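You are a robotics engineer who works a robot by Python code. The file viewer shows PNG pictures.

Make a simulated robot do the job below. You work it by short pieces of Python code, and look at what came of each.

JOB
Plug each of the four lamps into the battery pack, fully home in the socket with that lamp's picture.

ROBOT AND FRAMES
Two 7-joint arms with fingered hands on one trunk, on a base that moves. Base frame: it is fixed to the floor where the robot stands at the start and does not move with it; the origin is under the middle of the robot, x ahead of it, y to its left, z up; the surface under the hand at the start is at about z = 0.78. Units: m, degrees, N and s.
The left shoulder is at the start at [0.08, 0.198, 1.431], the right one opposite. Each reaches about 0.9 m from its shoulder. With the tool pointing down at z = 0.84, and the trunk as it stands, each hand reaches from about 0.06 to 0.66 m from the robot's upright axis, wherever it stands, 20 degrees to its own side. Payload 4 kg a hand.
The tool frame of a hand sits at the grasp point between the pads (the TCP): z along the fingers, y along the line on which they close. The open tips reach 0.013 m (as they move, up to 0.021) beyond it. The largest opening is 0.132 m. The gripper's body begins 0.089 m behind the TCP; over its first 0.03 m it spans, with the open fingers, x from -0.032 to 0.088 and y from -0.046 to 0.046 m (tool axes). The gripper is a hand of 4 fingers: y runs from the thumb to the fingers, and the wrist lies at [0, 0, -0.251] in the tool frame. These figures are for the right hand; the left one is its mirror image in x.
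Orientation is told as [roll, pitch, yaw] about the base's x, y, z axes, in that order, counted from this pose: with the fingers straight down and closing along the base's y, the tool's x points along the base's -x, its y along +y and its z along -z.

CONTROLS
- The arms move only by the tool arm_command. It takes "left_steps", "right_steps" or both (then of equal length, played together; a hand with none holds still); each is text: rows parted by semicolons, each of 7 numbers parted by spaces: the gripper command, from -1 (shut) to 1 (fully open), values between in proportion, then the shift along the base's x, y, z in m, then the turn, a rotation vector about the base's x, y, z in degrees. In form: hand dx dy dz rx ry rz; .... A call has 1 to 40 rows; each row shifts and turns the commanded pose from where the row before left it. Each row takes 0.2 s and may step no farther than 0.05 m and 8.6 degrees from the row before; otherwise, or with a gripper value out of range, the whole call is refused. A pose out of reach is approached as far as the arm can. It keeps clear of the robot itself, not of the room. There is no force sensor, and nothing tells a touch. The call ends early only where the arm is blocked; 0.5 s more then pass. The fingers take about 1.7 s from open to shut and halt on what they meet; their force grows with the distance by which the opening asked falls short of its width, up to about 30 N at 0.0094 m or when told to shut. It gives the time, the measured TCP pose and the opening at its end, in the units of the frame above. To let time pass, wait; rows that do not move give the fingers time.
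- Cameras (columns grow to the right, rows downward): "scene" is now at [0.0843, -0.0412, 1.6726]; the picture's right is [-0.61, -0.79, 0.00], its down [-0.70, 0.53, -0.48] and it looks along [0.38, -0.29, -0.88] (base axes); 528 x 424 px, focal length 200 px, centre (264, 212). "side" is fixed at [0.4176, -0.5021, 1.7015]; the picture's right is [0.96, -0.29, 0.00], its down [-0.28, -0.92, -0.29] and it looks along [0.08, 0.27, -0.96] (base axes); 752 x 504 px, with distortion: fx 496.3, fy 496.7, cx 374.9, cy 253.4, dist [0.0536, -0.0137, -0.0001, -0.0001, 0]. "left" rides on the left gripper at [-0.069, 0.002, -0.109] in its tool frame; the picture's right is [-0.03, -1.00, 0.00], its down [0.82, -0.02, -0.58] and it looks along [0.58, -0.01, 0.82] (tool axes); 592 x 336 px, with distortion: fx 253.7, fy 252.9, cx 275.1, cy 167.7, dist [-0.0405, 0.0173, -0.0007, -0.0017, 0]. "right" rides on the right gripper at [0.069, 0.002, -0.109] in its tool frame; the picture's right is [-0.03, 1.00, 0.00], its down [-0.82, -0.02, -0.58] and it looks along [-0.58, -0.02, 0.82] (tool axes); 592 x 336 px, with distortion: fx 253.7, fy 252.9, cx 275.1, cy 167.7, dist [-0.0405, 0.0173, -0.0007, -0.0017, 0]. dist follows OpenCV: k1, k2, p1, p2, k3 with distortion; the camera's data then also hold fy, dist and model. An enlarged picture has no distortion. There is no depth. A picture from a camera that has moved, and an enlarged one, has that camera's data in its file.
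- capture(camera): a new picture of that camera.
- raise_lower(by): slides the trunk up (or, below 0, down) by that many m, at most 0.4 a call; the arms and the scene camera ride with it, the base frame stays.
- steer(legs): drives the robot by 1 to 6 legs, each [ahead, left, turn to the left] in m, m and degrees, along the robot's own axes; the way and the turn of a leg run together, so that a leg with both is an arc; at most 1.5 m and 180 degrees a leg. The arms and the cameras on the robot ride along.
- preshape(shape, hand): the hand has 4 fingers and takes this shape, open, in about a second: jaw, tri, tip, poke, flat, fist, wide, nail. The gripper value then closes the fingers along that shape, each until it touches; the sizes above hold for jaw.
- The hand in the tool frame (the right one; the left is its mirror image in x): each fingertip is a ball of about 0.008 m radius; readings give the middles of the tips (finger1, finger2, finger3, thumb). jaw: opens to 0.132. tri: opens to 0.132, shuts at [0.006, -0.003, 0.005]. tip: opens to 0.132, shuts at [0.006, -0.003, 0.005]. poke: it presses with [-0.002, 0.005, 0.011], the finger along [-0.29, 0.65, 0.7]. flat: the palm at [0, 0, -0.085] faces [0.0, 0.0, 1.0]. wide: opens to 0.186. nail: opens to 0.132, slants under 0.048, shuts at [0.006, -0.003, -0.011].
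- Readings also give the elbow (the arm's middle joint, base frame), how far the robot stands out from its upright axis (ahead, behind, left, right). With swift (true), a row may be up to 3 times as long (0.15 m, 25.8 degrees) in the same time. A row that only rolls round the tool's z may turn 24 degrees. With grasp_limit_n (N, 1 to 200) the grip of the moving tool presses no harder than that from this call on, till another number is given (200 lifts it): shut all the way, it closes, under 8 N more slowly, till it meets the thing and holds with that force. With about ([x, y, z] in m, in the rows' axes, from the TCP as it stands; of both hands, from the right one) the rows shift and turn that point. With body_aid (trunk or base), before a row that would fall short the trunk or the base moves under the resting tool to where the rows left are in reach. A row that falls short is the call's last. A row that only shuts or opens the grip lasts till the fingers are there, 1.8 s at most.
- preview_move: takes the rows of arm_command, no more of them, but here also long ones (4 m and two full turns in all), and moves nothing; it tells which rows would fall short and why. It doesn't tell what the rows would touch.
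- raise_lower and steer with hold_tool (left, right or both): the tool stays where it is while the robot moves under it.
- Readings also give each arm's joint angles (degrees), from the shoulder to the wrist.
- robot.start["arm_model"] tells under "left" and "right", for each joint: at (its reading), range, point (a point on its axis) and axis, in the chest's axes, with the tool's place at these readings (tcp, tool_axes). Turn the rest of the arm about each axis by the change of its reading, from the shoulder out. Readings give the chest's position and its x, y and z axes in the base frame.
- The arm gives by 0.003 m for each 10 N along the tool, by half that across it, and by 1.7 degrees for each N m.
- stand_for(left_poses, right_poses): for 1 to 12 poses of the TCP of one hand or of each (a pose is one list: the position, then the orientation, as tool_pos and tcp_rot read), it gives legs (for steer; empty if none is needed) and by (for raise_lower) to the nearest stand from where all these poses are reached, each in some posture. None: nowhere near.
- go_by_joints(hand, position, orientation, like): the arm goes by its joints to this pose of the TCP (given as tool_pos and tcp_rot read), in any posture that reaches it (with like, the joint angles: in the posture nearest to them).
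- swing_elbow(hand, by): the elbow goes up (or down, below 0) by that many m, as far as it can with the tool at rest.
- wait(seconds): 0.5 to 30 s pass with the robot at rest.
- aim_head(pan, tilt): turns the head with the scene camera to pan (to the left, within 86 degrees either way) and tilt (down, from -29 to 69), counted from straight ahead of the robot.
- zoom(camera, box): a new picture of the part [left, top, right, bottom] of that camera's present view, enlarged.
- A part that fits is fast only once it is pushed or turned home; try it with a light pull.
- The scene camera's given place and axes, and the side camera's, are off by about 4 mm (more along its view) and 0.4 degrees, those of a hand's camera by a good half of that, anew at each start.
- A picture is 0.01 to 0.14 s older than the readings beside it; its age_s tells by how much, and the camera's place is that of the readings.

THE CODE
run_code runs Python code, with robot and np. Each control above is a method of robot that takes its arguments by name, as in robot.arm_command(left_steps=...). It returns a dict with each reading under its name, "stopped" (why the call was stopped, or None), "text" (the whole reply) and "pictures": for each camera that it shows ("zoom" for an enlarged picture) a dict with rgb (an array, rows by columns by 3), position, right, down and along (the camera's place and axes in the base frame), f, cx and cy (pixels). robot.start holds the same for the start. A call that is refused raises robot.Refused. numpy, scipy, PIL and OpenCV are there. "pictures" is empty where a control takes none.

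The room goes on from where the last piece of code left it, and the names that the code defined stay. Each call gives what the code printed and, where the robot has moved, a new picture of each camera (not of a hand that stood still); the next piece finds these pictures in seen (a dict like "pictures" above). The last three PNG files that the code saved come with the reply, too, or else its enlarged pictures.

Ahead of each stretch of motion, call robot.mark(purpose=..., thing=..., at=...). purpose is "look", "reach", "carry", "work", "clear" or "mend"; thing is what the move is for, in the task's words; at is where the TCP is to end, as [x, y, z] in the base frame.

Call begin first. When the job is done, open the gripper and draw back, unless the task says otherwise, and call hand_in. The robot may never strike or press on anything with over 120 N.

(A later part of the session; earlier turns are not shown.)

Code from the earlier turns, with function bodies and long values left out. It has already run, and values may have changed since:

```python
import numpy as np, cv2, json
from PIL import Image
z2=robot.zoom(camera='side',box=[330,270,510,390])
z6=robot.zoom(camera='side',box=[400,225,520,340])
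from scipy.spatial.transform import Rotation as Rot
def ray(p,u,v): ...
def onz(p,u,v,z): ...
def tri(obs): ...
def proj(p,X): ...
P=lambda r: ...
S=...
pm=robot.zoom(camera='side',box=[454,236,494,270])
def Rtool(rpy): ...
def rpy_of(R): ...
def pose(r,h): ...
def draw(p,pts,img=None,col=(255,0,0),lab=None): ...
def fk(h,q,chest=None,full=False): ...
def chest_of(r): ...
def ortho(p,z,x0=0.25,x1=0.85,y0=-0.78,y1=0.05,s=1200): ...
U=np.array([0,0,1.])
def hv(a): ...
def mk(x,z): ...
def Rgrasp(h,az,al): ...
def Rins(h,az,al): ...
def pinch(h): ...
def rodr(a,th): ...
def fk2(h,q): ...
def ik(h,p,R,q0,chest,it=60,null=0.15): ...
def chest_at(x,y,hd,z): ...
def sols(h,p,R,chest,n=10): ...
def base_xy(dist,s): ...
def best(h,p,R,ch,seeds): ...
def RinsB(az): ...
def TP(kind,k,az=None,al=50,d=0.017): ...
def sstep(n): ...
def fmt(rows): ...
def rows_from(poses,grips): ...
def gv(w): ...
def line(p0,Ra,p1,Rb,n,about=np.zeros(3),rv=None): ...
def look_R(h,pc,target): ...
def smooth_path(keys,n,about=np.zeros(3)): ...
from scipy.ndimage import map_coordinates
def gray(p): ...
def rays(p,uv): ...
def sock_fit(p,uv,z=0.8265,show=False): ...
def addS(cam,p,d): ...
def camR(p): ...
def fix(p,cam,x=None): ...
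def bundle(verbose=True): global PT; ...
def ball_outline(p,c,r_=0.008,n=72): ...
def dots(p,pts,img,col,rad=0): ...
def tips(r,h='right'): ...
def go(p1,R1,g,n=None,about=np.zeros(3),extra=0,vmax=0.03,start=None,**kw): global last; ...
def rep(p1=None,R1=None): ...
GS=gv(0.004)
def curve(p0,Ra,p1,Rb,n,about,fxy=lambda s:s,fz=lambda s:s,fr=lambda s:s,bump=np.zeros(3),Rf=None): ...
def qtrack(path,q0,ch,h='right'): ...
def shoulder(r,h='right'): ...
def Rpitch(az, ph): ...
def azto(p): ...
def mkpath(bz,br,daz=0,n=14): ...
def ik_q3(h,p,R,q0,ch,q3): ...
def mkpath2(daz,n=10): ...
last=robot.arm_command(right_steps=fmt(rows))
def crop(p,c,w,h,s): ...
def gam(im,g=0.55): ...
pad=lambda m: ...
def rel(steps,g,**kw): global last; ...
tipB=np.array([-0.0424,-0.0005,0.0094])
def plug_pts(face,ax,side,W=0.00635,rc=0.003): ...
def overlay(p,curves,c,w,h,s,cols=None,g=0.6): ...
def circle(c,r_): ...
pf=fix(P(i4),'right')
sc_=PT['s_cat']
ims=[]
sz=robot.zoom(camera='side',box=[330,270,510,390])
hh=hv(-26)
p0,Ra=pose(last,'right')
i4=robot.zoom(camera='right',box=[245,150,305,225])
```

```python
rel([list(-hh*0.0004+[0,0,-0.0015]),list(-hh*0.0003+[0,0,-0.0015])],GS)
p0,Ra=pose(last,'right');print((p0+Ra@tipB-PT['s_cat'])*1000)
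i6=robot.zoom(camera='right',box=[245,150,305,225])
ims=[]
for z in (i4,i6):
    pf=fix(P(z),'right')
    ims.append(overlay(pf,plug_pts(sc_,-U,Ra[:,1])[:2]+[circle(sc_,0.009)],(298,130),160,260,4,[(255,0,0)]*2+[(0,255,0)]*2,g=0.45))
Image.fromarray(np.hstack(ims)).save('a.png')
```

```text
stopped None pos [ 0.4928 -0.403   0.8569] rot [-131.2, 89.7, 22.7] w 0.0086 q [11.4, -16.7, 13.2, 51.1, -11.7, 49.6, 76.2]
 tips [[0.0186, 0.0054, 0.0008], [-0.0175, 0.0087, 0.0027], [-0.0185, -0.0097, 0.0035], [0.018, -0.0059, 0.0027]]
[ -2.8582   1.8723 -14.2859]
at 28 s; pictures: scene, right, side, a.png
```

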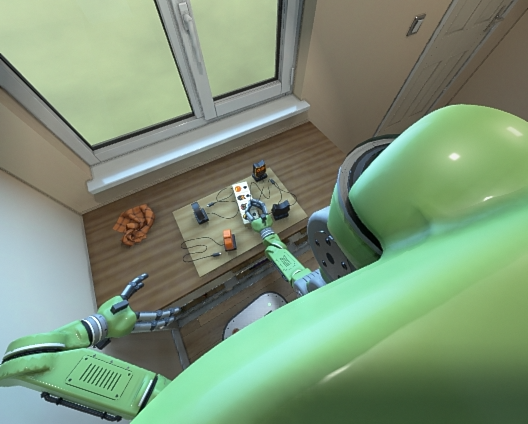

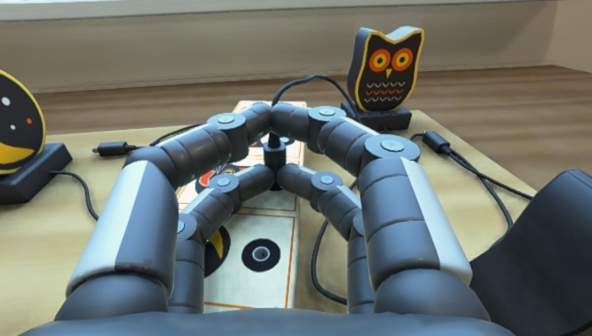

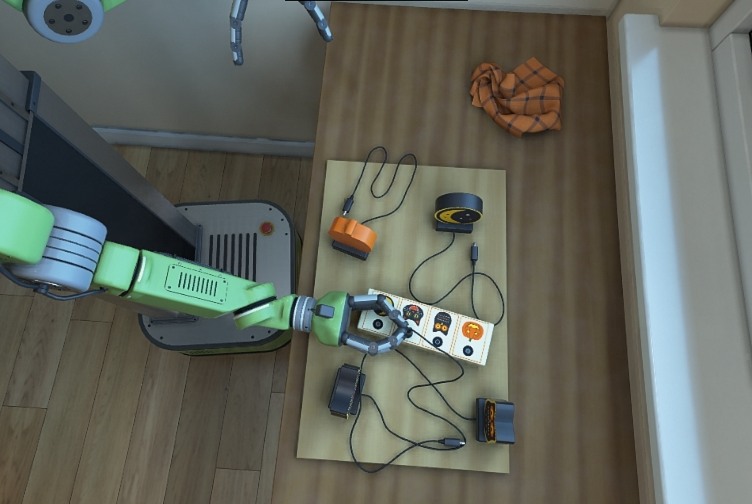

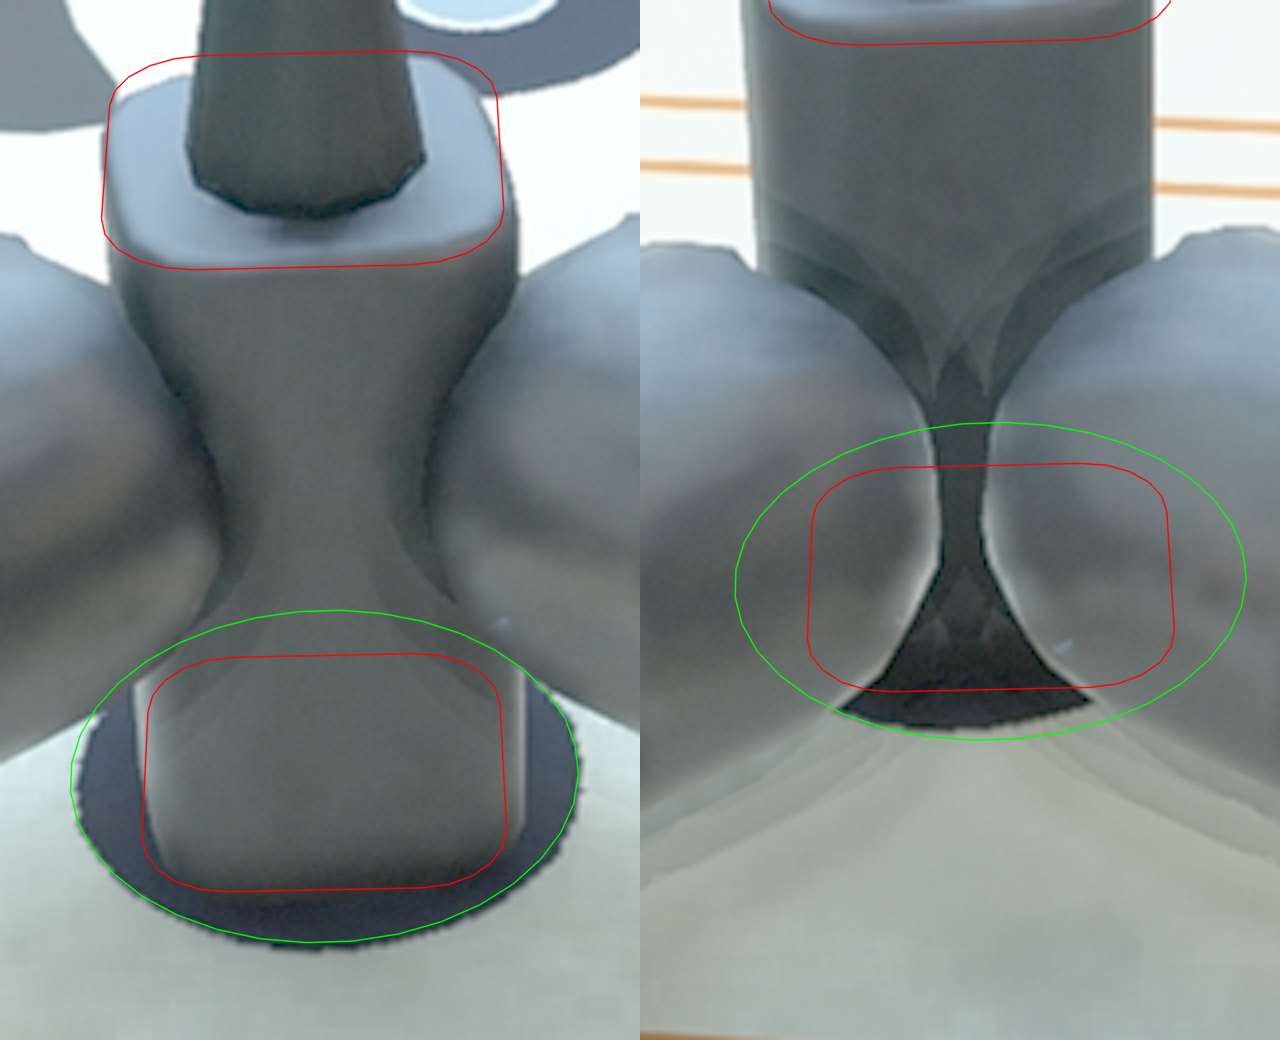

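```python
robot.mark(purpose='mend',thing='plug of the cat lamp',at=[0.500,-0.4063,0.864])
GO=gv(0.026)
rel([[0,0,0.003],[0,0,0.004],[0.001,-0.0004,0.003],[0.003,-0.001,0],[0.0028,-0.001,0]],GO)
p0,Ra=pose(last,'right');print('socket in tool',Ra.T@(sc_-p0))
i7=robot.zoom(camera='right',box=[245,150,305,225])
pf=fix(P(i7),'right')
Image.fromarray(overlay(pf,plug_pts(sc_,-U,Ra[:,1])[:2]+[circle(sc_,0.009)],(298,150),240,300,3,[(255,0,0)]*2+[(0,255,0)]*2,g=0.45)).save('a.png')
```

```text
stopped None pos [ 0.5026 -0.4054  0.8649] rot [-70.0, 89.9, 83.9] w 0.0279 q [11.1, -17.6, 14.7, 52.6, -10.5, 46.8, 76.7]
 tips [[0.0177, 0.0206, 0.0046], [-0.018, 0.0223, 0.0055], [-0.0175, -0.0227, 0.0049], [0.0176, -0.0211, 0.0055]]
socket in tool [-0.0361  0.002   0.0031]
at 30 s; pictures: scene, right, side, a.png
```

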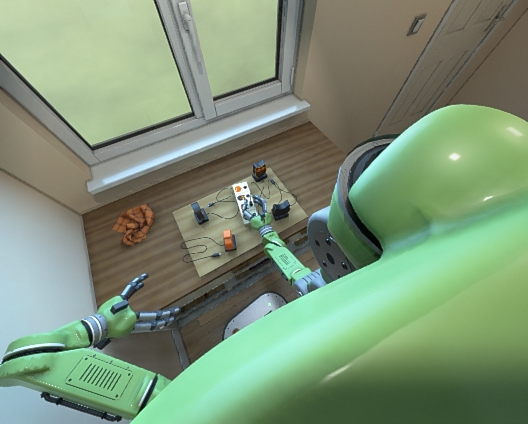

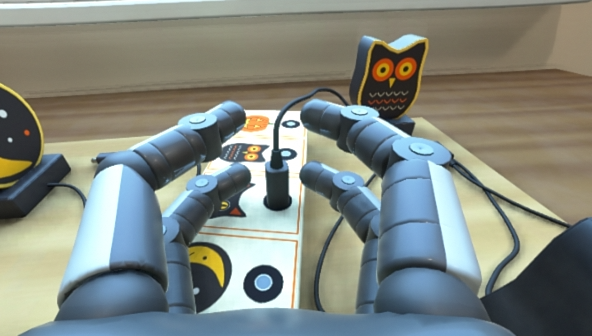

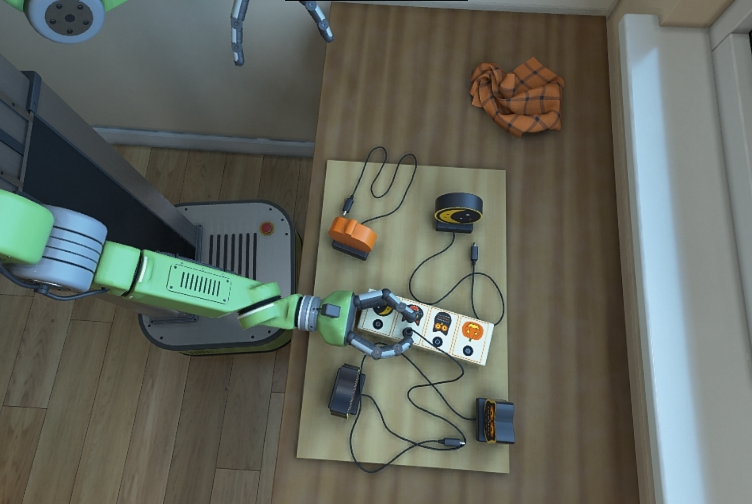

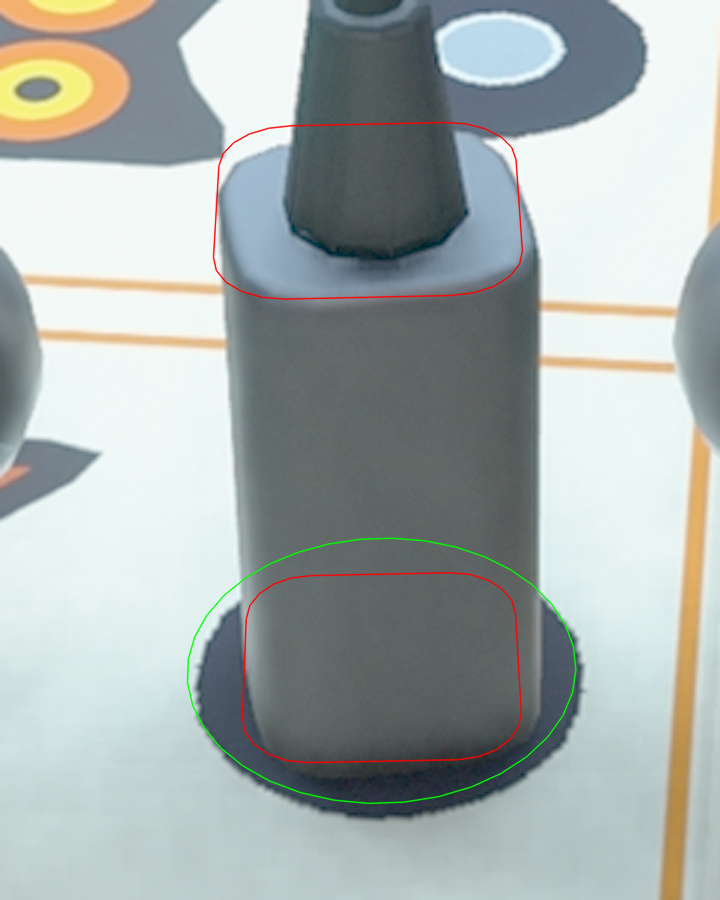

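```python
d=Ra@np.array([0,0.0018,-0.0012])
rel([list(d),[0,0,0],[0,0,0]],GS,grasp_limit_n=25)
pA=pose(last,'right')[0];j0=robot.zoom(camera='right',box=[245,150,305,225])
robot.mark(purpose='work',thing='plug of the cat lamp',at=(pA-[0,0,0.001]).tolist())
rel([list(-hh*0.0005+[0,0,-0.003]),list(-hh*0.0005+[0,0,-0.003])],GS)
pB_=pose(last,'right')[0];print('moved',(pB_-pA)*1000)
j1=robot.zoom(camera='right',box=[245,150,305,225])
def seat_img(zs,k):
    return np.hstack([overlay(fix(P(z),'right'),plug_pts(PT['s_'+k],-U,pose(last,'right')[1][:,1])[:2]+[circle(PT['s_'+k],0.009)],(298,150),160,300,3,[(255,0,0)]*2+[(0,255,0)]*2,g=0.45) for z in zs])
Image.fromarray(seat_img([j0,j1],'cat')).save('a.png')
```

```text
stopped None pos [ 0.4993 -0.4064  0.8654] rot [-71.3, 89.8, 82.4] w 0.0065 q [11.5, -18.0, 14.8, 53.0, -11.1, 46.7, 77.2]
 tips [[0.0183, 0.012, 0.0046], [-0.0174, 0.0138, 0.0054], [-0.0178, -0.0136, 0.0051], [0.0183, -0.011, 0.0051]]
stopped None pos [ 0.5002 -0.4064  0.8642] rot [-155.8, 89.4, -2.0] w 0.0089 q [11.6, -16.5, 13.9, 51.5, -11.7, 48.5, 76.8]
 tips [[0.0177, 0.0037, 0.0006], [-0.0182, 0.0112, 0.0035], [-0.0178, -0.012, 0.004], [0.0176, -0.0064, 0.0032]]
moved [ 0.9  0.  -1.2]
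at 32 s; pictures: scene, right, side, a.png
```

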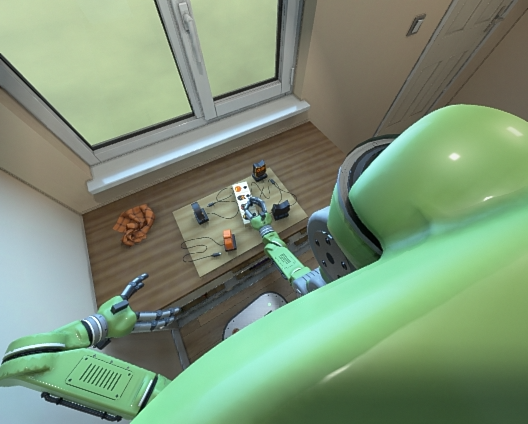

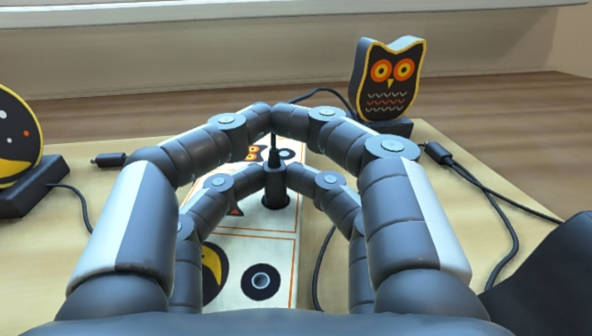

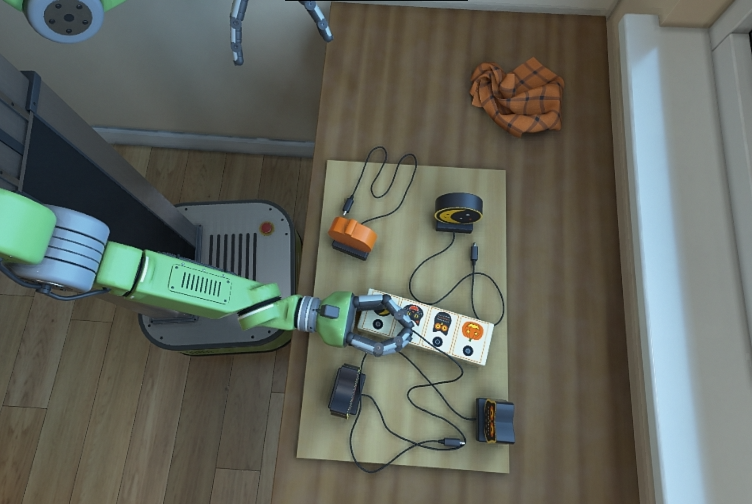

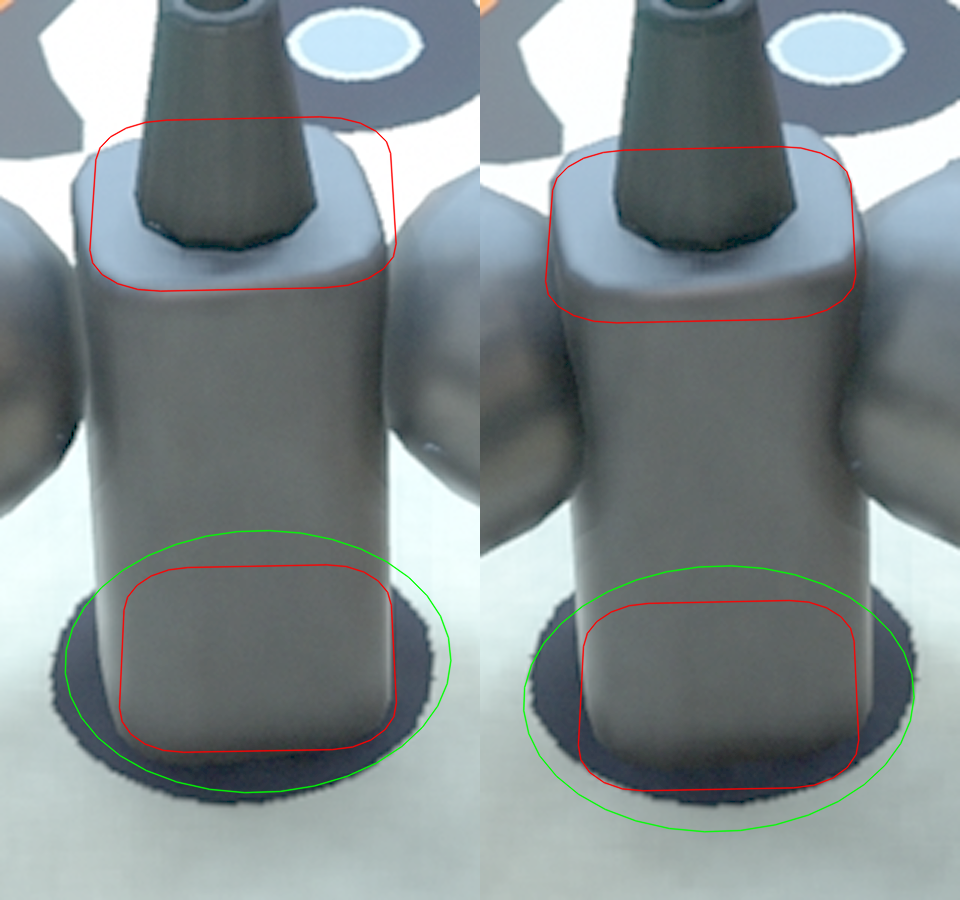

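```python
robot.mark(purpose='work',thing='plug of the cat lamp',at=(pA+[0,0,0.001]).tolist())
rel([list(hh*0.001+[0,0,0.005]),[0,0,0.0028]],GS)
j2=robot.zoom(camera='right',box=[245,150,305,225])
Image.fromarray(seat_img([j1,j2],'cat')).save('a.png')
```

```text
stopped None pos [ 0.4998 -0.4067  0.8658] rot [-49.4, 89.7, 104.5] w 0.009 q [11.6, -18.2, 15.0, 53.2, -11.2, 46.4, 77.4]
 tips [[0.0177, 0.0037, 0.0006], [-0.0181, 0.0107, 0.005], [-0.0178, -0.012, 0.004], [0.0176, -0.0064, 0.0032]]
at 33 s; pictures: scene, right, side, a.png
```

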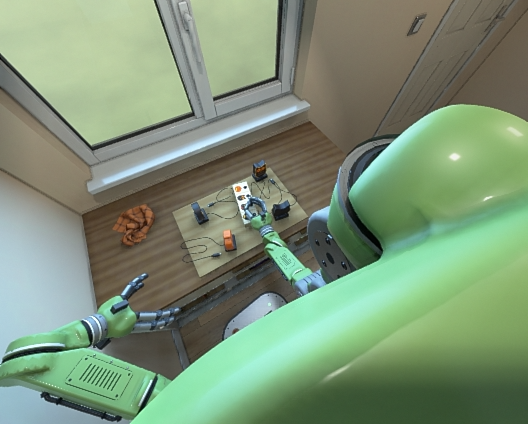

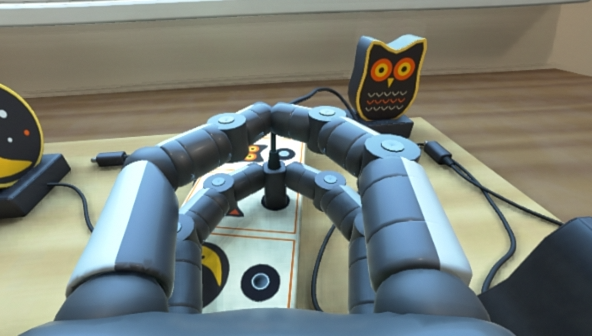

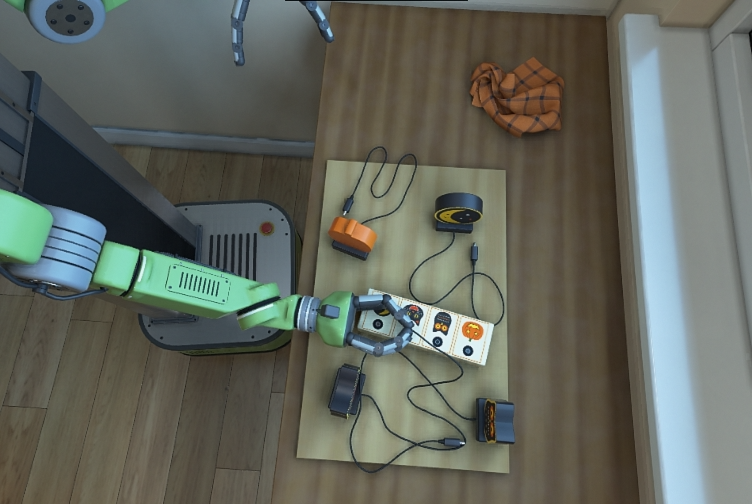

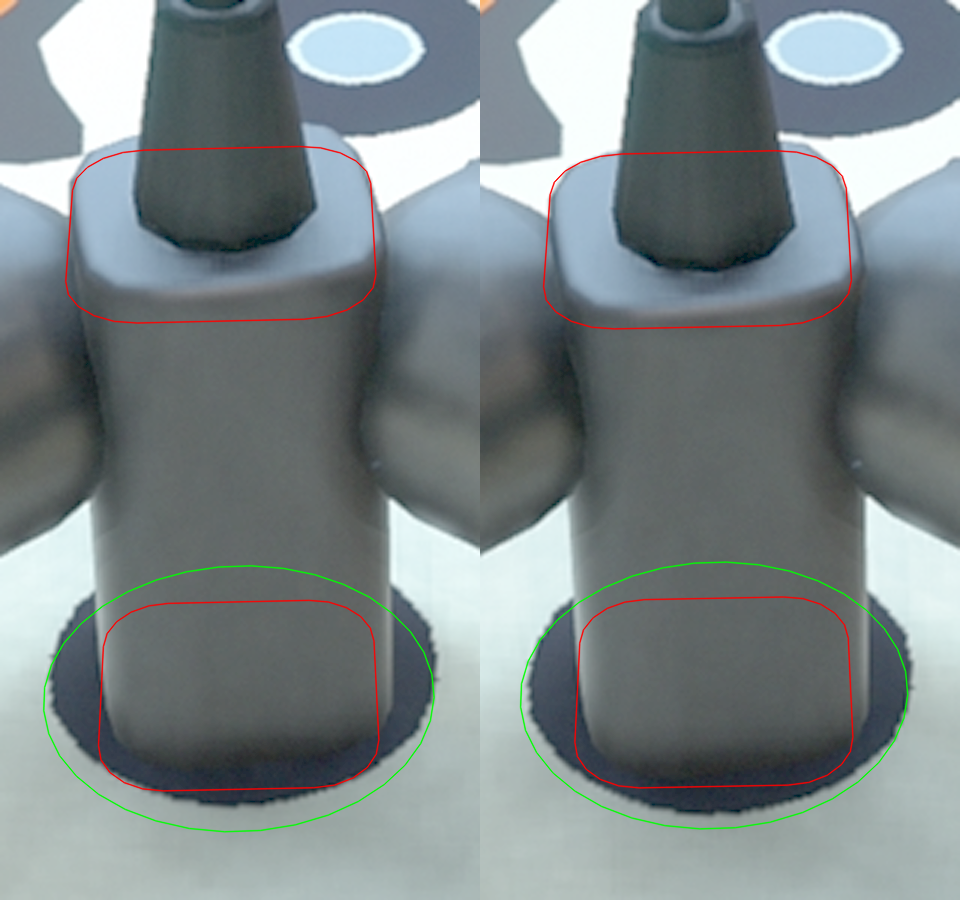

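```python
from scipy.interpolate import CubicSpline, PchipInterpolator
def spline_path(keys,about=np.zeros(3),vmax=0.03,wmax=8.0,nmin=1):
    """keys: list of (p,R); smooth path through them, rows spaced by speed limits"""
    A=np.array([p+R@about for p,R in keys]);Rs=Rot.from_matrix([R for p,R in keys])
    seg=[max(np.linalg.norm(A[i+1]-A[i])/vmax,np.degrees((Rs[i+1]*Rs[i].inv()).magnitude())/wmax,0.3) for i in range(len(keys)-1)]
    T=np.r_[0,np.cumsum(seg)]
    from scipy.spatial.transform import Slerp
    pc=PchipInterpolator(T,A);sl=Slerp(T,Rs)
    tt=np.linspace(0,T[-1],600);Rm=sl(tt);Ap=pc(tt);Pp=Ap-Rm.apply(about)
    cost=np.maximum(np.linalg.norm(np.diff(Pp,axis=0),axis=1)/vmax,np.degrees((Rm[1:]*Rm[:-1].inv()).magnitude())/wmax)
    C=np.r_[0,np.cumsum(cost)];n=max(nmin,int(np.ceil(C[-1]+0.9)))
    ts=np.clip(np.interp(sstep(n)*C[-1],C,tt),0,T[-1]);Rm=sl(ts).as_matrix()
    return [(a-R@about,R) for a,R in zip(pc(ts),Rm)]
p0,Ra=pose(last,'right');Rm_=Rgrasp('right',68.3,0)
keys=[(p0,Ra),(p0-hh*0.012+[0,0,0.05],Ra),(np.array([0.61,-0.33,1.0]),Rm_)]
path=spline_path(keys,vmax=0.03);print(len(path))
print(np.round(qtrack(path,last['right_joint angles'],chest_of(last))))
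rows=np.vstack([[GO,0,0,-0.0015,0,0,0],[GO,0,0,0,0,0,0],rows_from(path,[GO]*40)])
print(robot.preview_move(right_steps=fmt(rows))['text'])
ch2=(chest_of(last)[0]-[0,0,0.1],chest_of(last)[1])
print([(np.round(q).astype(int).tolist(),round(m)) for q,m in sols('right',np.array([0.669,-0.319,0.804]),Rm_,ch2,10)])
```

```text
19
[[ 12. -18.  15.  53. -11.  46.  78.   0.]
 [ 12. -22.  18.  58. -11.  43.  79.   0.]
 [ 12. -29.  22.  65.  -9.  37.  81.   0.]
 [  6. -34.  27.  71.  15.  28.  67.   0.]
 [  0. -41.  37.  71.  49.  27.  40.   0.]
 [ -5. -48.  49.  69.  75.  31.  18.   0.]
 [ -9. -51.  56.  70.  93.  39.   2.   0.]
 [-11. -51.  59.  72. 105.  48. -10.   0.]
 [-12. -50.  61.  74. 113.  58. -19.   0.]
 [-12. -47.  64.  74. 118.  68. -25.   0.]
 [-12. -44.  67.  72. 121.  77. -30.   0.]
 [-11. -40.  70.  68. 123.  87. -34.   0.]
 [-10. -34.  72.  64. 124.  95. -36.   0.]
 [ -8. -28.  73.  59. 125. 103. -38.   0.]
 [ -7. -20.  72.  53. 126. 110. -39.   0.]
 [ -5. -12.  70.  46. 128. 116. -39.   0.]
 [ -3.  -3.  66.  40. 130. 121. -39.   0.]
 [ -2.   8.  60.  35. 134. 125. -37.   0.]
 [ -1.  14.  55.  33. 135. 126. -36.   0.]]
every row is in reach
right fingertips at the last pose, as now bent (base frame): [[0.6, -0.346, 0.998], [0.606, -0.31, 0.994], [0.628, -0.318, 0.995], [0.609, -0.349, 0.997]]
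[([-3, 50, -7, 43, 148, 104, -21], 16), ([-3, 47, 1, 37, 32, -102, -137], 27)]
at 33 s; pictures: scene, side
```

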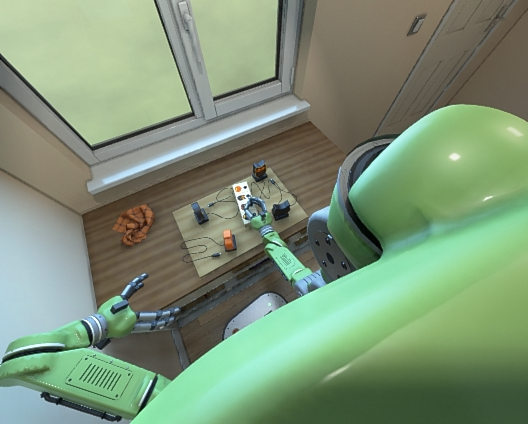

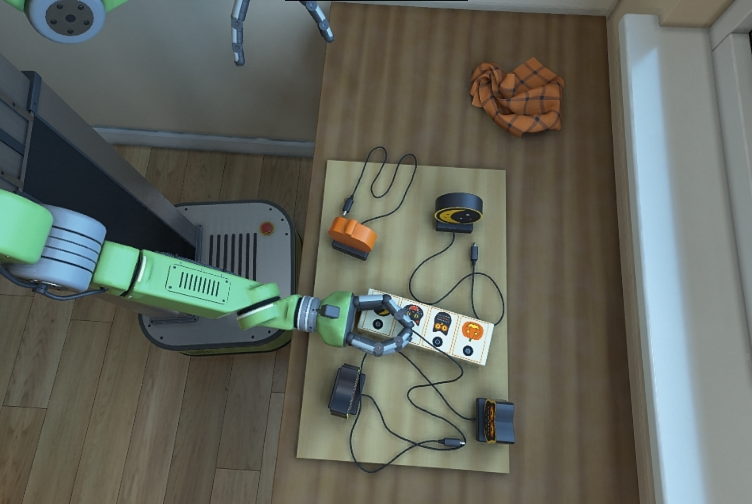

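```python
keys=[(p0,Ra),(p0-hh*0.015+[0,0,0.072],Ra),(np.array([0.612,-0.335,1.0]),Rm_)]
path=spline_path(keys,vmax=0.035)
rows=np.vstack([[GO,0,0,-0.0015,0,0,0],[GO,0,0,0,0,0,0],rows_from(path,[GO]*5+[gv(0.024)]*40)])
tx=robot.preview_move(right_steps=fmt(rows))['text'];print(tx)
if 'every row' in tx:
    robot.mark(purpose='clear',thing='plug of the cat lamp',at=keys[1][0].tolist())
    last=robot.arm_command(right_steps=fmt(rows));rep(*path[-1])
    if last['stopped'] is None:
        robot.mark(purpose='reach',thing='plug of the moon lamp',at=[0.669,-0.319,0.804])
        last=robot.raise_lower(by=-0.10);rep();print(last['chest position'],last['left_tool_pos'])
```

```text
every row is in reach
right fingertips at the last pose, as now bent (base frame): [[0.602, -0.351, 0.998], [0.608, -0.315, 0.994], [0.63, -0.323, 0.995], [0.611, -0.354, 0.997]]
stopped None pos [ 0.6128 -0.3366  0.9978] rot [0.2, 0.3, 68.8] w 0.0232 q [-0.8, 13.7, 64.4, 17.5, 140.1, 117.8, -31.5]
 tips [[0.0179, 0.0205, 0.0052], [-0.0183, 0.0199, 0.0045], [-0.0177, -0.0199, 0.0044], [0.0181, -0.0195, 0.0067]]
 err mm [ 0.8 -1.6 -2.2] deg [-0.2061  0.2959  0.4995]
stopped None pos [ 0.6128 -0.3347  0.8995] rot [0.2, 0.3, 68.8] w 0.0232 q [-0.8, 13.6, 63.7, 18.3, 140.1, 117.7, -31.5]
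 tips [[0.0179, 0.0205, 0.0052], [-0.0183, 0.0199, 0.0045], [-0.0177, -0.0199, 0.0044], [0.0181, -0.0195, 0.0067]]
[0.0797, -0.0056, 1.3227] [0.4353, 0.0816, 0.9114]
at 40 s; pictures: scene, right, left, side
```

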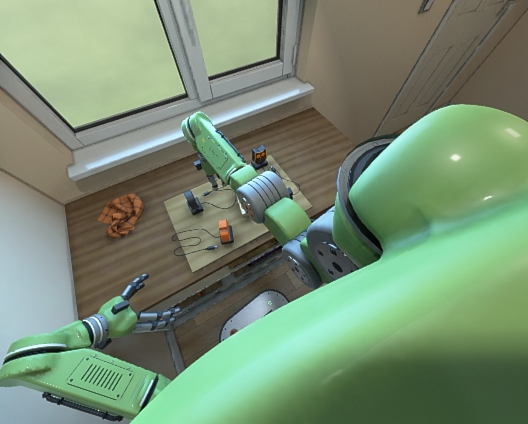

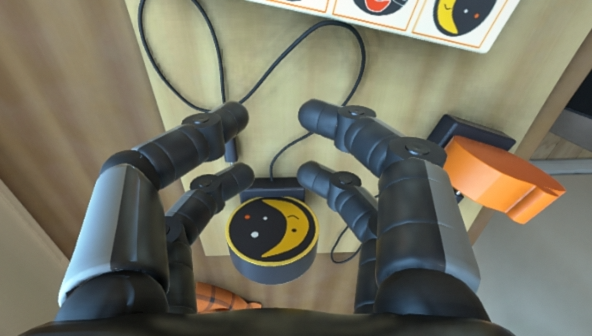

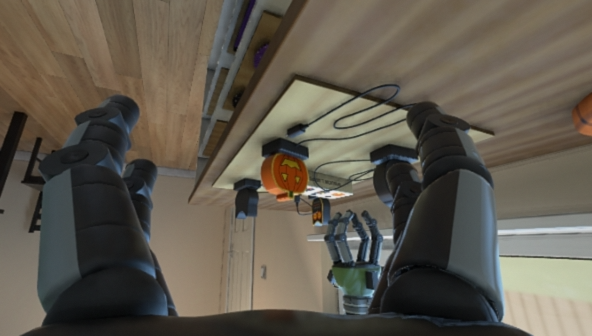

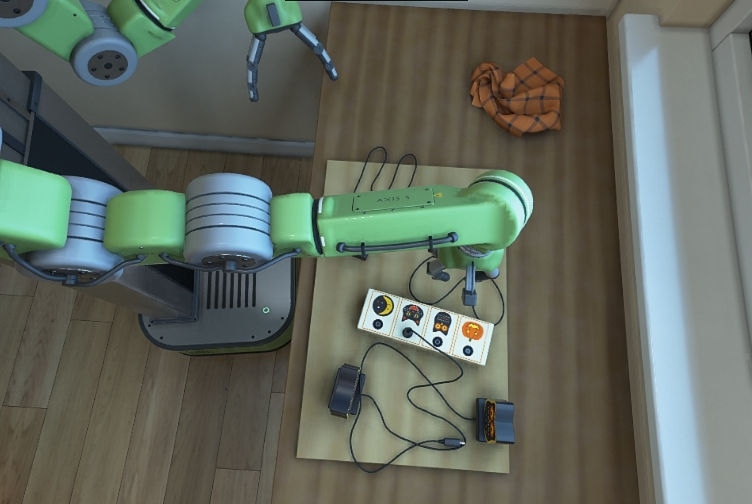

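```python
ZP=0.7950
sm=fix(P(pm),'side');m_tip=onz(sm,381,96,ZP);m_rel=onz(sm,372,431,ZP);print(m_tip,m_rel)
tm=(m_tip-m_rel)/np.linalg.norm(m_tip-m_rel);azm=np.degrees(np.arctan2(tm[1],tm[0]));print(azm)
Rg=Rgrasp('right',azm,0);pin_m=m_tip-tm*(0.0093+0.015);pg=pin_m-Rg@np.array([-0.018,0,0.005]);pg[2]=0.84;print(pg)
p0,Ra=pose(last,'right')
path=curve(p0,Ra,pg,Rg,5,np.zeros(3),fxy=lambda s:1-(1-s)**1.7)
last=robot.arm_command(right_steps=fmt(rows_from(path,[gv(0.024)]*5)));rep(pg,Rg)
m1=robot.zoom(camera='right',box=[200,60,350,190])
```

```text
[ 0.6832 -0.2776  0.795 ] [ 0.6667 -0.3196  0.795 ]
68.5356536988475
[ 0.6677 -0.317   0.84  ]
stopped None pos [ 0.6682 -0.3189  0.8406] rot [-0.2, -0.1, 68.1] w 0.0232 q [-3.5, 35.0, 33.7, 16.8, 148.0, 102.8, -20.6]
 tips [[0.0179, 0.0205, 0.0052], [-0.0183, 0.0199, 0.0045], [-0.0177, -0.0199, 0.0044], [0.0181, -0.0195, 0.0067]]
 err mm [ 0.5029 -1.8888  0.6   ] deg [ 0.019  -0.2228 -0.4358]
at 42 s; pictures: scene, right, side, 150_zoom.png
```

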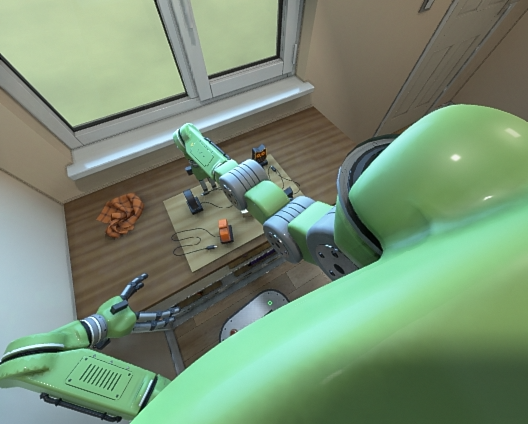

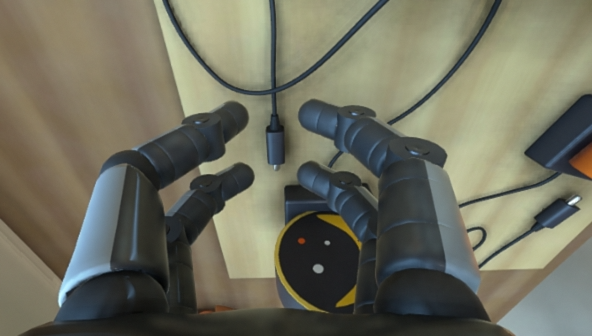

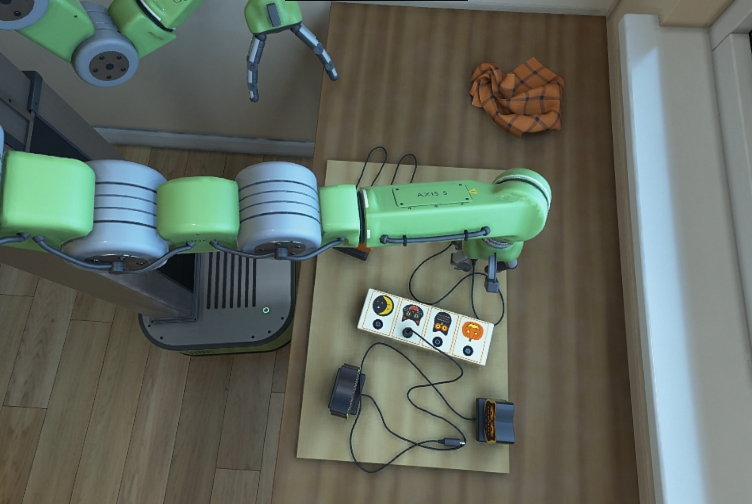

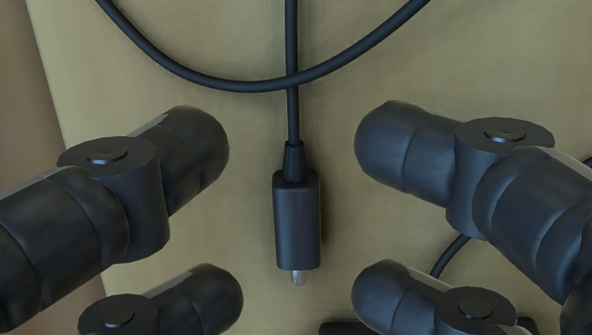

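```python
pr_=fix(P(m1),'right');ps_=fix(P(z6),'side')
c,e=tri([(pr_,294,145),(fix(P(pm),'side'),372,431)]);print('rel',c,e)
c2,e=tri([(pr_,297.5,279),(fix(P(pm),'side'),381,114)]);print('tipball',c2,e)
tm=(c2-c);tm[2]=0;tm/=np.linalg.norm(tm);print(np.degrees(np.arctan2(tm[1],tm[0])))
face=c2-tm*0.0067
def ridge(p,pts,w=8):
    g=gray(p);pts=np.array(pts,float);T=np.r_[0,np.cumsum(np.linalg.norm(np.diff(pts,axis=0),axis=1))]
    cs=CubicSpline(T,pts);tt=np.linspace(0,T[-1],80);out=[]
    for t_ in tt:
        c=cs(t_);d=cs(t_,1);n_=np.array([-d[1],d[0]])/np.linalg.norm(d);k=np.linspace(-w*1.6,w*1.6,61);q=c+k[:,None]*n_
        v=map_coordinates(g,[q[:,1]-.5,q[:,0]-.5],order=1,mode='nearest');wt=np.clip((min(v[0],v[-1])*0.85-v),0,None)>0
        out.append(c+n_*(k[wt].mean() if wt.any() else 0))
    return np.array(out)
A_=ridge(pr_,[(103,2),(150,51),(200,77),(250,87),(300,78),(350,55),(420,4)],8)
B_=ridge(ps_,[(330,297),(370,255),(400,227),(435,212),(460,210),(495,221),(525,250),(550,290),(565,340)],5)
lat=np.cross(U,tm)
for q in A_[4::6]:
    zs=np.linspace(0.785,0.81,126);X=np.array([onz(pr_,*q,z) for z in zs]);uv=proj(ps_,X)
    Bd=CubicSpline(np.arange(80),B_)(np.linspace(0,79,800))
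    dd=np.min(np.linalg.norm(uv[:,None]-Bd[None],axis=2),1);i=dd.argmin();x=X[i]
    print('behind face %.1f lateral %.1f height %.1f'%(-(x-face)@tm*1000,(x-face)@lat*1000,(x[2]-0.7885)*1000),round(dd[i],1))
```

```text
rel [ 0.6676 -0.319   0.793 ] [0.0003866866470054719, 0.0003866866470056121]
tipball [ 0.6829 -0.28    0.7956] [0.0006994687745852815, 0.0006994687745851858]
68.58649543360877
behind face 73.1 lateral -36.1 height 21.5 0.0
behind face 68.8 lateral -33.0 height 21.5 0.3
behind face 59.8 lateral -33.2 height 3.7 0.2
behind face 53.6 lateral -29.4 height -3.5 0.2
behind face 50.5 lateral -23.0 height -3.5 0.1
behind face 50.4 lateral -15.4 height 1.1 0.0
behind face 49.5 lateral -8.3 height 0.5 0.0
behind face 49.5 lateral -1.2 height -2.9 0.0
behind face 54.5 lateral 5.6 height 6.3 0.2
behind face 58.6 lateral 11.6 height 10.5 0.1
behind face 62.8 lateral 16.7 height 13.9 0.1
behind face 67.1 lateral 21.3 height 16.9 0.1
behind face 71.3 lateral 25.4 height 19.7 0.1
at 42 s; pictures: none, as the robot has not moved
```

```python
azm=68.6;tm=hv(azm)
face=onz(pr_,297.5,279,ZP)-tm*0.0067;print(face,c2-tm*0.0067)
Rg=Rgrasp('right',azm,4.0)   # test sign below
for al in (4,-4):
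    R=Rgrasp('right',azm,al);print(al,'rear minus front height',(R@np.array([0.036,0,0]))[2])
Rg=Rgrasp('right',azm,-4.0)
pin_m=face-tm*0.0152;pin_m[2]=0.7975
pg=pin_m-Rg@np.array([-0.018,0,0.005]);print(pg)
go(pg,Rg,gv(0.024),n=5)
m2=robot.zoom(camera='right',box=[205,75,365,215])
p0,Ra=pose(last,'right');print('face in tool',Ra.T@(face-p0))
```

```text
[ 0.6813 -0.2857  0.795 ] [ 0.6804 -0.2863  0.7956]
4 rear minus front height -0.002511233054788511
-4 rear minus front height 0.002511233054788511
[ 0.6694 -0.3163  0.8037]
stopped None pos [ 0.6693 -0.316   0.8043] rot [-0.1, 3.8, 68.5] w 0.0233 q [-5.5, 43.2, 20.1, 15.2, 147.7, 94.9, -14.8]
 tips [[0.0179, 0.0205, 0.0052], [-0.0183, 0.0199, 0.0045], [-0.0177, -0.0199, 0.0044], [0.0181, -0.0195, 0.0067]]
 err mm [-0.0712  0.2525  0.5566] deg [ 0.1497 -0.166  -0.0932]
face in tool [-0.0331 -0.0001  0.0071]
at 43 s; pictures: scene, right, side, 153_zoom.png
```

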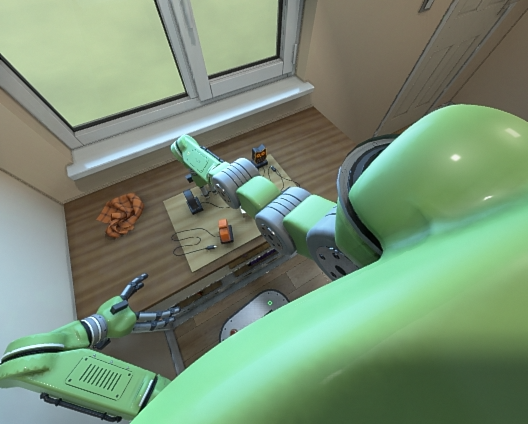

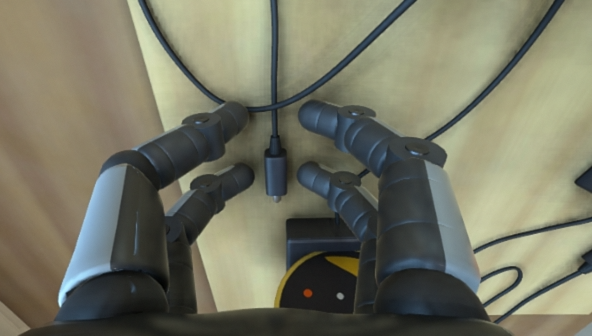

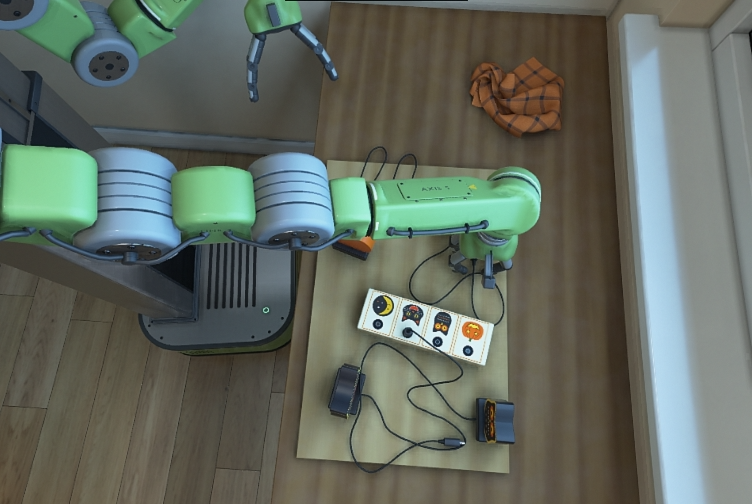

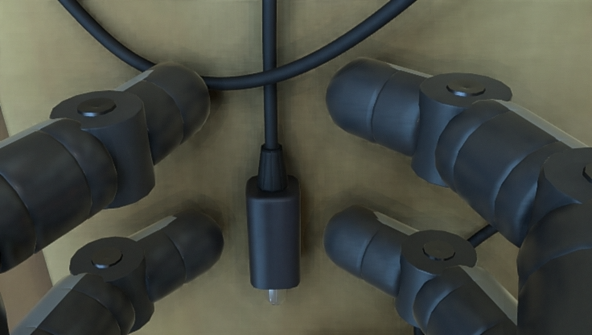

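```python
rel([[0,0,-0.0008],[0,0,0],[0,0,0],[0,0,0]],GS,grasp_limit_n=22)
m3=robot.zoom(camera='right',box=[205,75,365,215]);pgm,Rgm=pose(last,'right')
robot.mark(purpose='carry',thing='plug of the moon lamp',at=[0.452,-0.375,0.885])
rel([[0,0,0.005],[0,0,0.008],[-0.001,0,0.008],[-0.003,-0.002,0.012]],GS)
m4=robot.zoom(camera='right',box=[205,75,365,215])
```

```text
stopped None pos [ 0.6693 -0.3161  0.8038] rot [-0.1, 3.6, 68.5] w 0.0041 q [-5.5, 43.0, 20.1, 15.4, 147.9, 94.8, -14.8]
 tips [[0.0176, 0.0059, 0.0045], [-0.0173, 0.0129, 0.0054], [-0.0181, -0.0106, 0.0047], [0.0182, -0.0067, 0.0044]]
stopped None pos [ 0.6654 -0.3171  0.8345] rot [-0.2, 3.7, 68.5] w 0.0038 q [-5.3, 35.9, 32.2, 16.5, 144.3, 102.7, -18.9]
 tips [[0.0182, 0.0103, 0.0049], [-0.018, 0.012, 0.0073], [-0.0176, -0.0132, 0.0058], [0.0179, -0.01, 0.0059]]
at 46 s; pictures: scene, right, side, 156_zoom.png, 158_zoom.png
```

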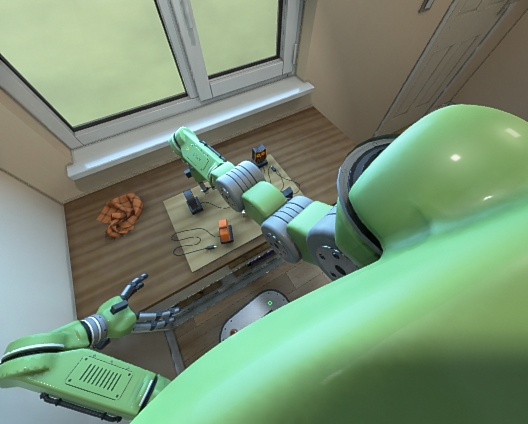

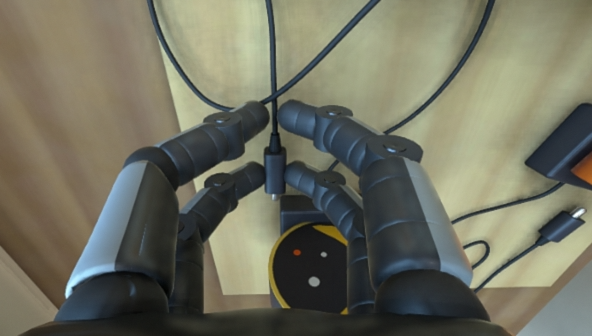

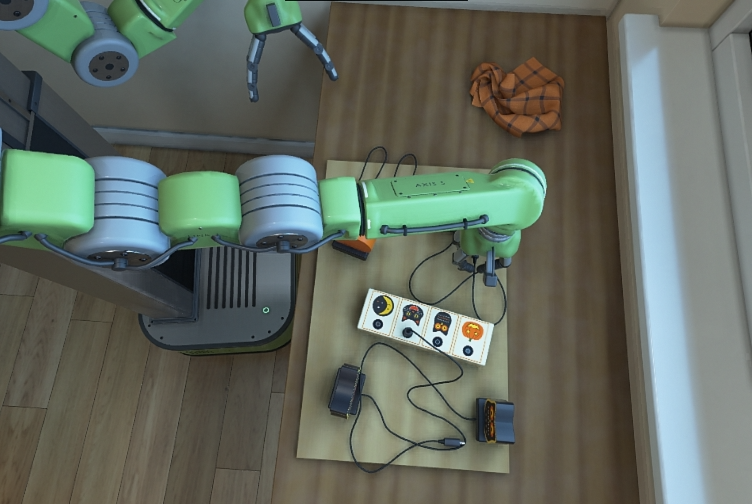

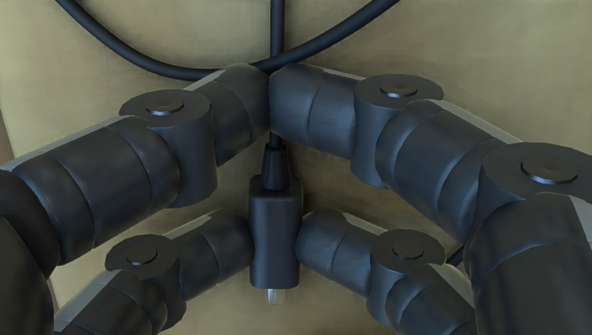

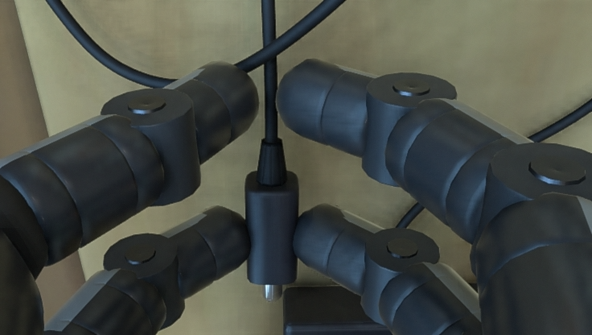

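```python
def boxd(X,c,az,half,z0,z1):
    d=X-np.array([c[0],c[1],(z0+z1)/2]);a=hv(az);b=np.cross(U,a)
    q=np.abs(np.stack([d@a,d@b,d[:,2]],1))-np.array([half[0],half[1],(z1-z0)/2])
    return np.linalg.norm(np.maximum(q,0),axis=1)+np.minimum(q.max(1),0)
OB={'pack':((0.539,-0.4065),-33.1,(0.115,0.0375),0.78,0.8288),
    'catL':((0.381,-0.470),60,(0.042,0.022),0.78,0.885),
    'pumpL':((0.462,-0.208),-38,(0.046,0.022),0.78,0.895),
    'moonL':((0.673,-0.228),-21,(0.044,0.022),0.78,0.892),
    'owlL':((0.607,-0.590),68,(0.038,0.022),0.78,0.905),
    'table':((0.80,-0.30),69.1,(1.0,0.44),0.0,0.7885),
    'catP':((0.5045,-0.4085),0,(0.007,0.007),0.82,0.875)}
def hand_spheres(w=0.012):
    S_=[]
    for sx in (-1,1):
        for sy in (-1,1):
            yt=w/2+0.008
            for y,z,r_ in [(yt,0.005,0.0085),(yt+0.015,-0.011,0.0105),(yt+0.023,-0.023,0.0095),(yt+0.031,-0.036,0.0115),(yt+0.027,-0.055,0.0105),(0.035,-0.075,0.0105)]:
                S_.append([0.018*sx,sy*y,z,r_])
            S_.append([0.018*sx,0.031*sy,-0.102,0.015]);S_.append([0.012*sx,0.02*sy,-0.125,0.021])
    S_+=[[-0.042,0,-0.110,0.011],[-0.042,0,-0.132,0.011],[0.074,0.004,-0.116,0.016],[0.074,-0.004,-0.116,0.016],[0.05,0,-0.12,0.01],[0,0,-0.155,0.036],[0,0,-0.19,0.042],[0,0,-0.251,0.062]]
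    return np.array(S_)
def clearance(path,Q=None,ch=None,w=0.012,skip=()):
    HS=hand_spheres(w);res={}
    for i,(p,R) in enumerate(path):
        X=p+HS[:,:3]@R.T;r_=HS[:,3]
        if Q is not None:
            pts=fk('right',Q[i,:7],ch,True)[2];F=np.array([pts[3]+(pts[5]-pts[3])*s for s in np.linspace(0,1,7)])
            X=np.vstack([X,F]);r_=np.r_[r_,[0.055]*7]
        for k,o in OB.items():
            if k in skip: continue
            d=boxd(X,*o)-r_
            if k not in res or d.min()<res[k][0]: res[k]=(d.min(),i,int(d.argmin()))
    return {k:(round(v[0]*1000),v[1],v[2]) for k,v in res.items()}
def RB(az,ph): # level hand, nose raised by ph
    h_=hv(az);s,c=np.sin(np.radians(ph)),np.cos(np.radians(ph));return mk(U*c-h_*s,h_*c+U*s)
p0,Ra=pose(last,'right');tipM=np.array([-0.0398,0,0.0063])
Rb=RB(-28,4);p1=PT['s_moon']+[0,0,0.022]-Rb@tipM
Rmid=Rot.from_rotvec(Rot.from_matrix(Rb@Ra.T).as_rotvec()*0.7).as_matrix()@Ra
keys=[(p0,Ra),(p0+[-0.02,-0.005,0.05],Rot.from_rotvec(Rot.from_matrix(Rb@Ra.T).as_rotvec()*0.12).as_matrix()@Ra),(np.array([0.535,-0.335,0.925]),Rmid),(p1,Rb)]
path=spline_path(keys,vmax=0.025,wmax=7);Q=qtrack(path,last['right_joint angles'],chest_of(last));print(np.round(Q))
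print(clearance(path,Q,chest_of(last)))
pe=[(PT['s_moon']+[0,0,-0.0075]-Rb@tipM,Rb)];print(clearance(pe,qtrack(pe,Q[-1,:7],chest_of(last)),chest_of(last)))
rows=rows_from(path,[-1]*40);print(robot.preview_move(right_steps=fmt(rows))['text'])
```

```text
[[ -5.  37.  27.  21. 144. 104. -20.   0.]
 [ -6.  32.  33.  25. 140. 108. -22.   0.]
 [ -7.  23.  44.  28. 134. 111. -26.   0.]
 [ -9.  14.  52.  31. 128. 112. -29.   0.]
 [-11.   7.  58.  36. 124. 110. -31.   0.]
 [-13.  -1.  62.  41. 121. 108. -32.   0.]
 [-15.  -8.  64.  46. 117. 105. -32.   0.]
 [-17. -15.  66.  51. 114. 101. -32.   0.]
 [-19. -21.  66.  56. 111.  96. -31.   0.]
 [-21. -27.  66.  61. 109.  91. -29.   0.]
 [-22. -32.  65.  66. 106.  85. -27.   0.]
 [-23. -37.  62.  71. 102.  79. -24.   0.]
 [-24. -41.  58.  76.  99.  72. -21.   0.]
 [-24. -44.  53.  81.  94.  66. -16.   0.]
 [-22. -45.  46.  85.  88.  58. -10.   0.]
 [-19. -45.  38.  89.  79.  49.   0.   0.]
 [-13. -44.  29.  91.  65.  39.  15.   0.]
 [ -3. -39.  17.  94.  37.  32.  42.   0.]
 [  5. -36.  10.  95.  13.  31.  63.   0.]]
{'pack': (32, 18, 3), 'catL': (18, 18, 11), 'pumpL': (18, 13, 32), 'moonL': (32, 0, 12), 'owlL': (163, 0, 35), 'table': (31, 0, 8), 'catP': (30, 16, 8)}
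{'pack': (3, 0, 1), 'catL': (18, 0, 27), 'pumpL': (66, 0, 3), 'moonL': (190, 0, 3), 'owlL': (209, 0, 8), 'table': (10, 0, 33), 'catP': (40, 0, 8)}
every row is in reach
right fingertips at the last pose, as now bent (base frame): [[0.449, -0.385, 0.909], [0.451, -0.388, 0.873], [0.463, -0.366, 0.873], [0.458, -0.367, 0.909]]
at 46 s; pictures: scene, side
```

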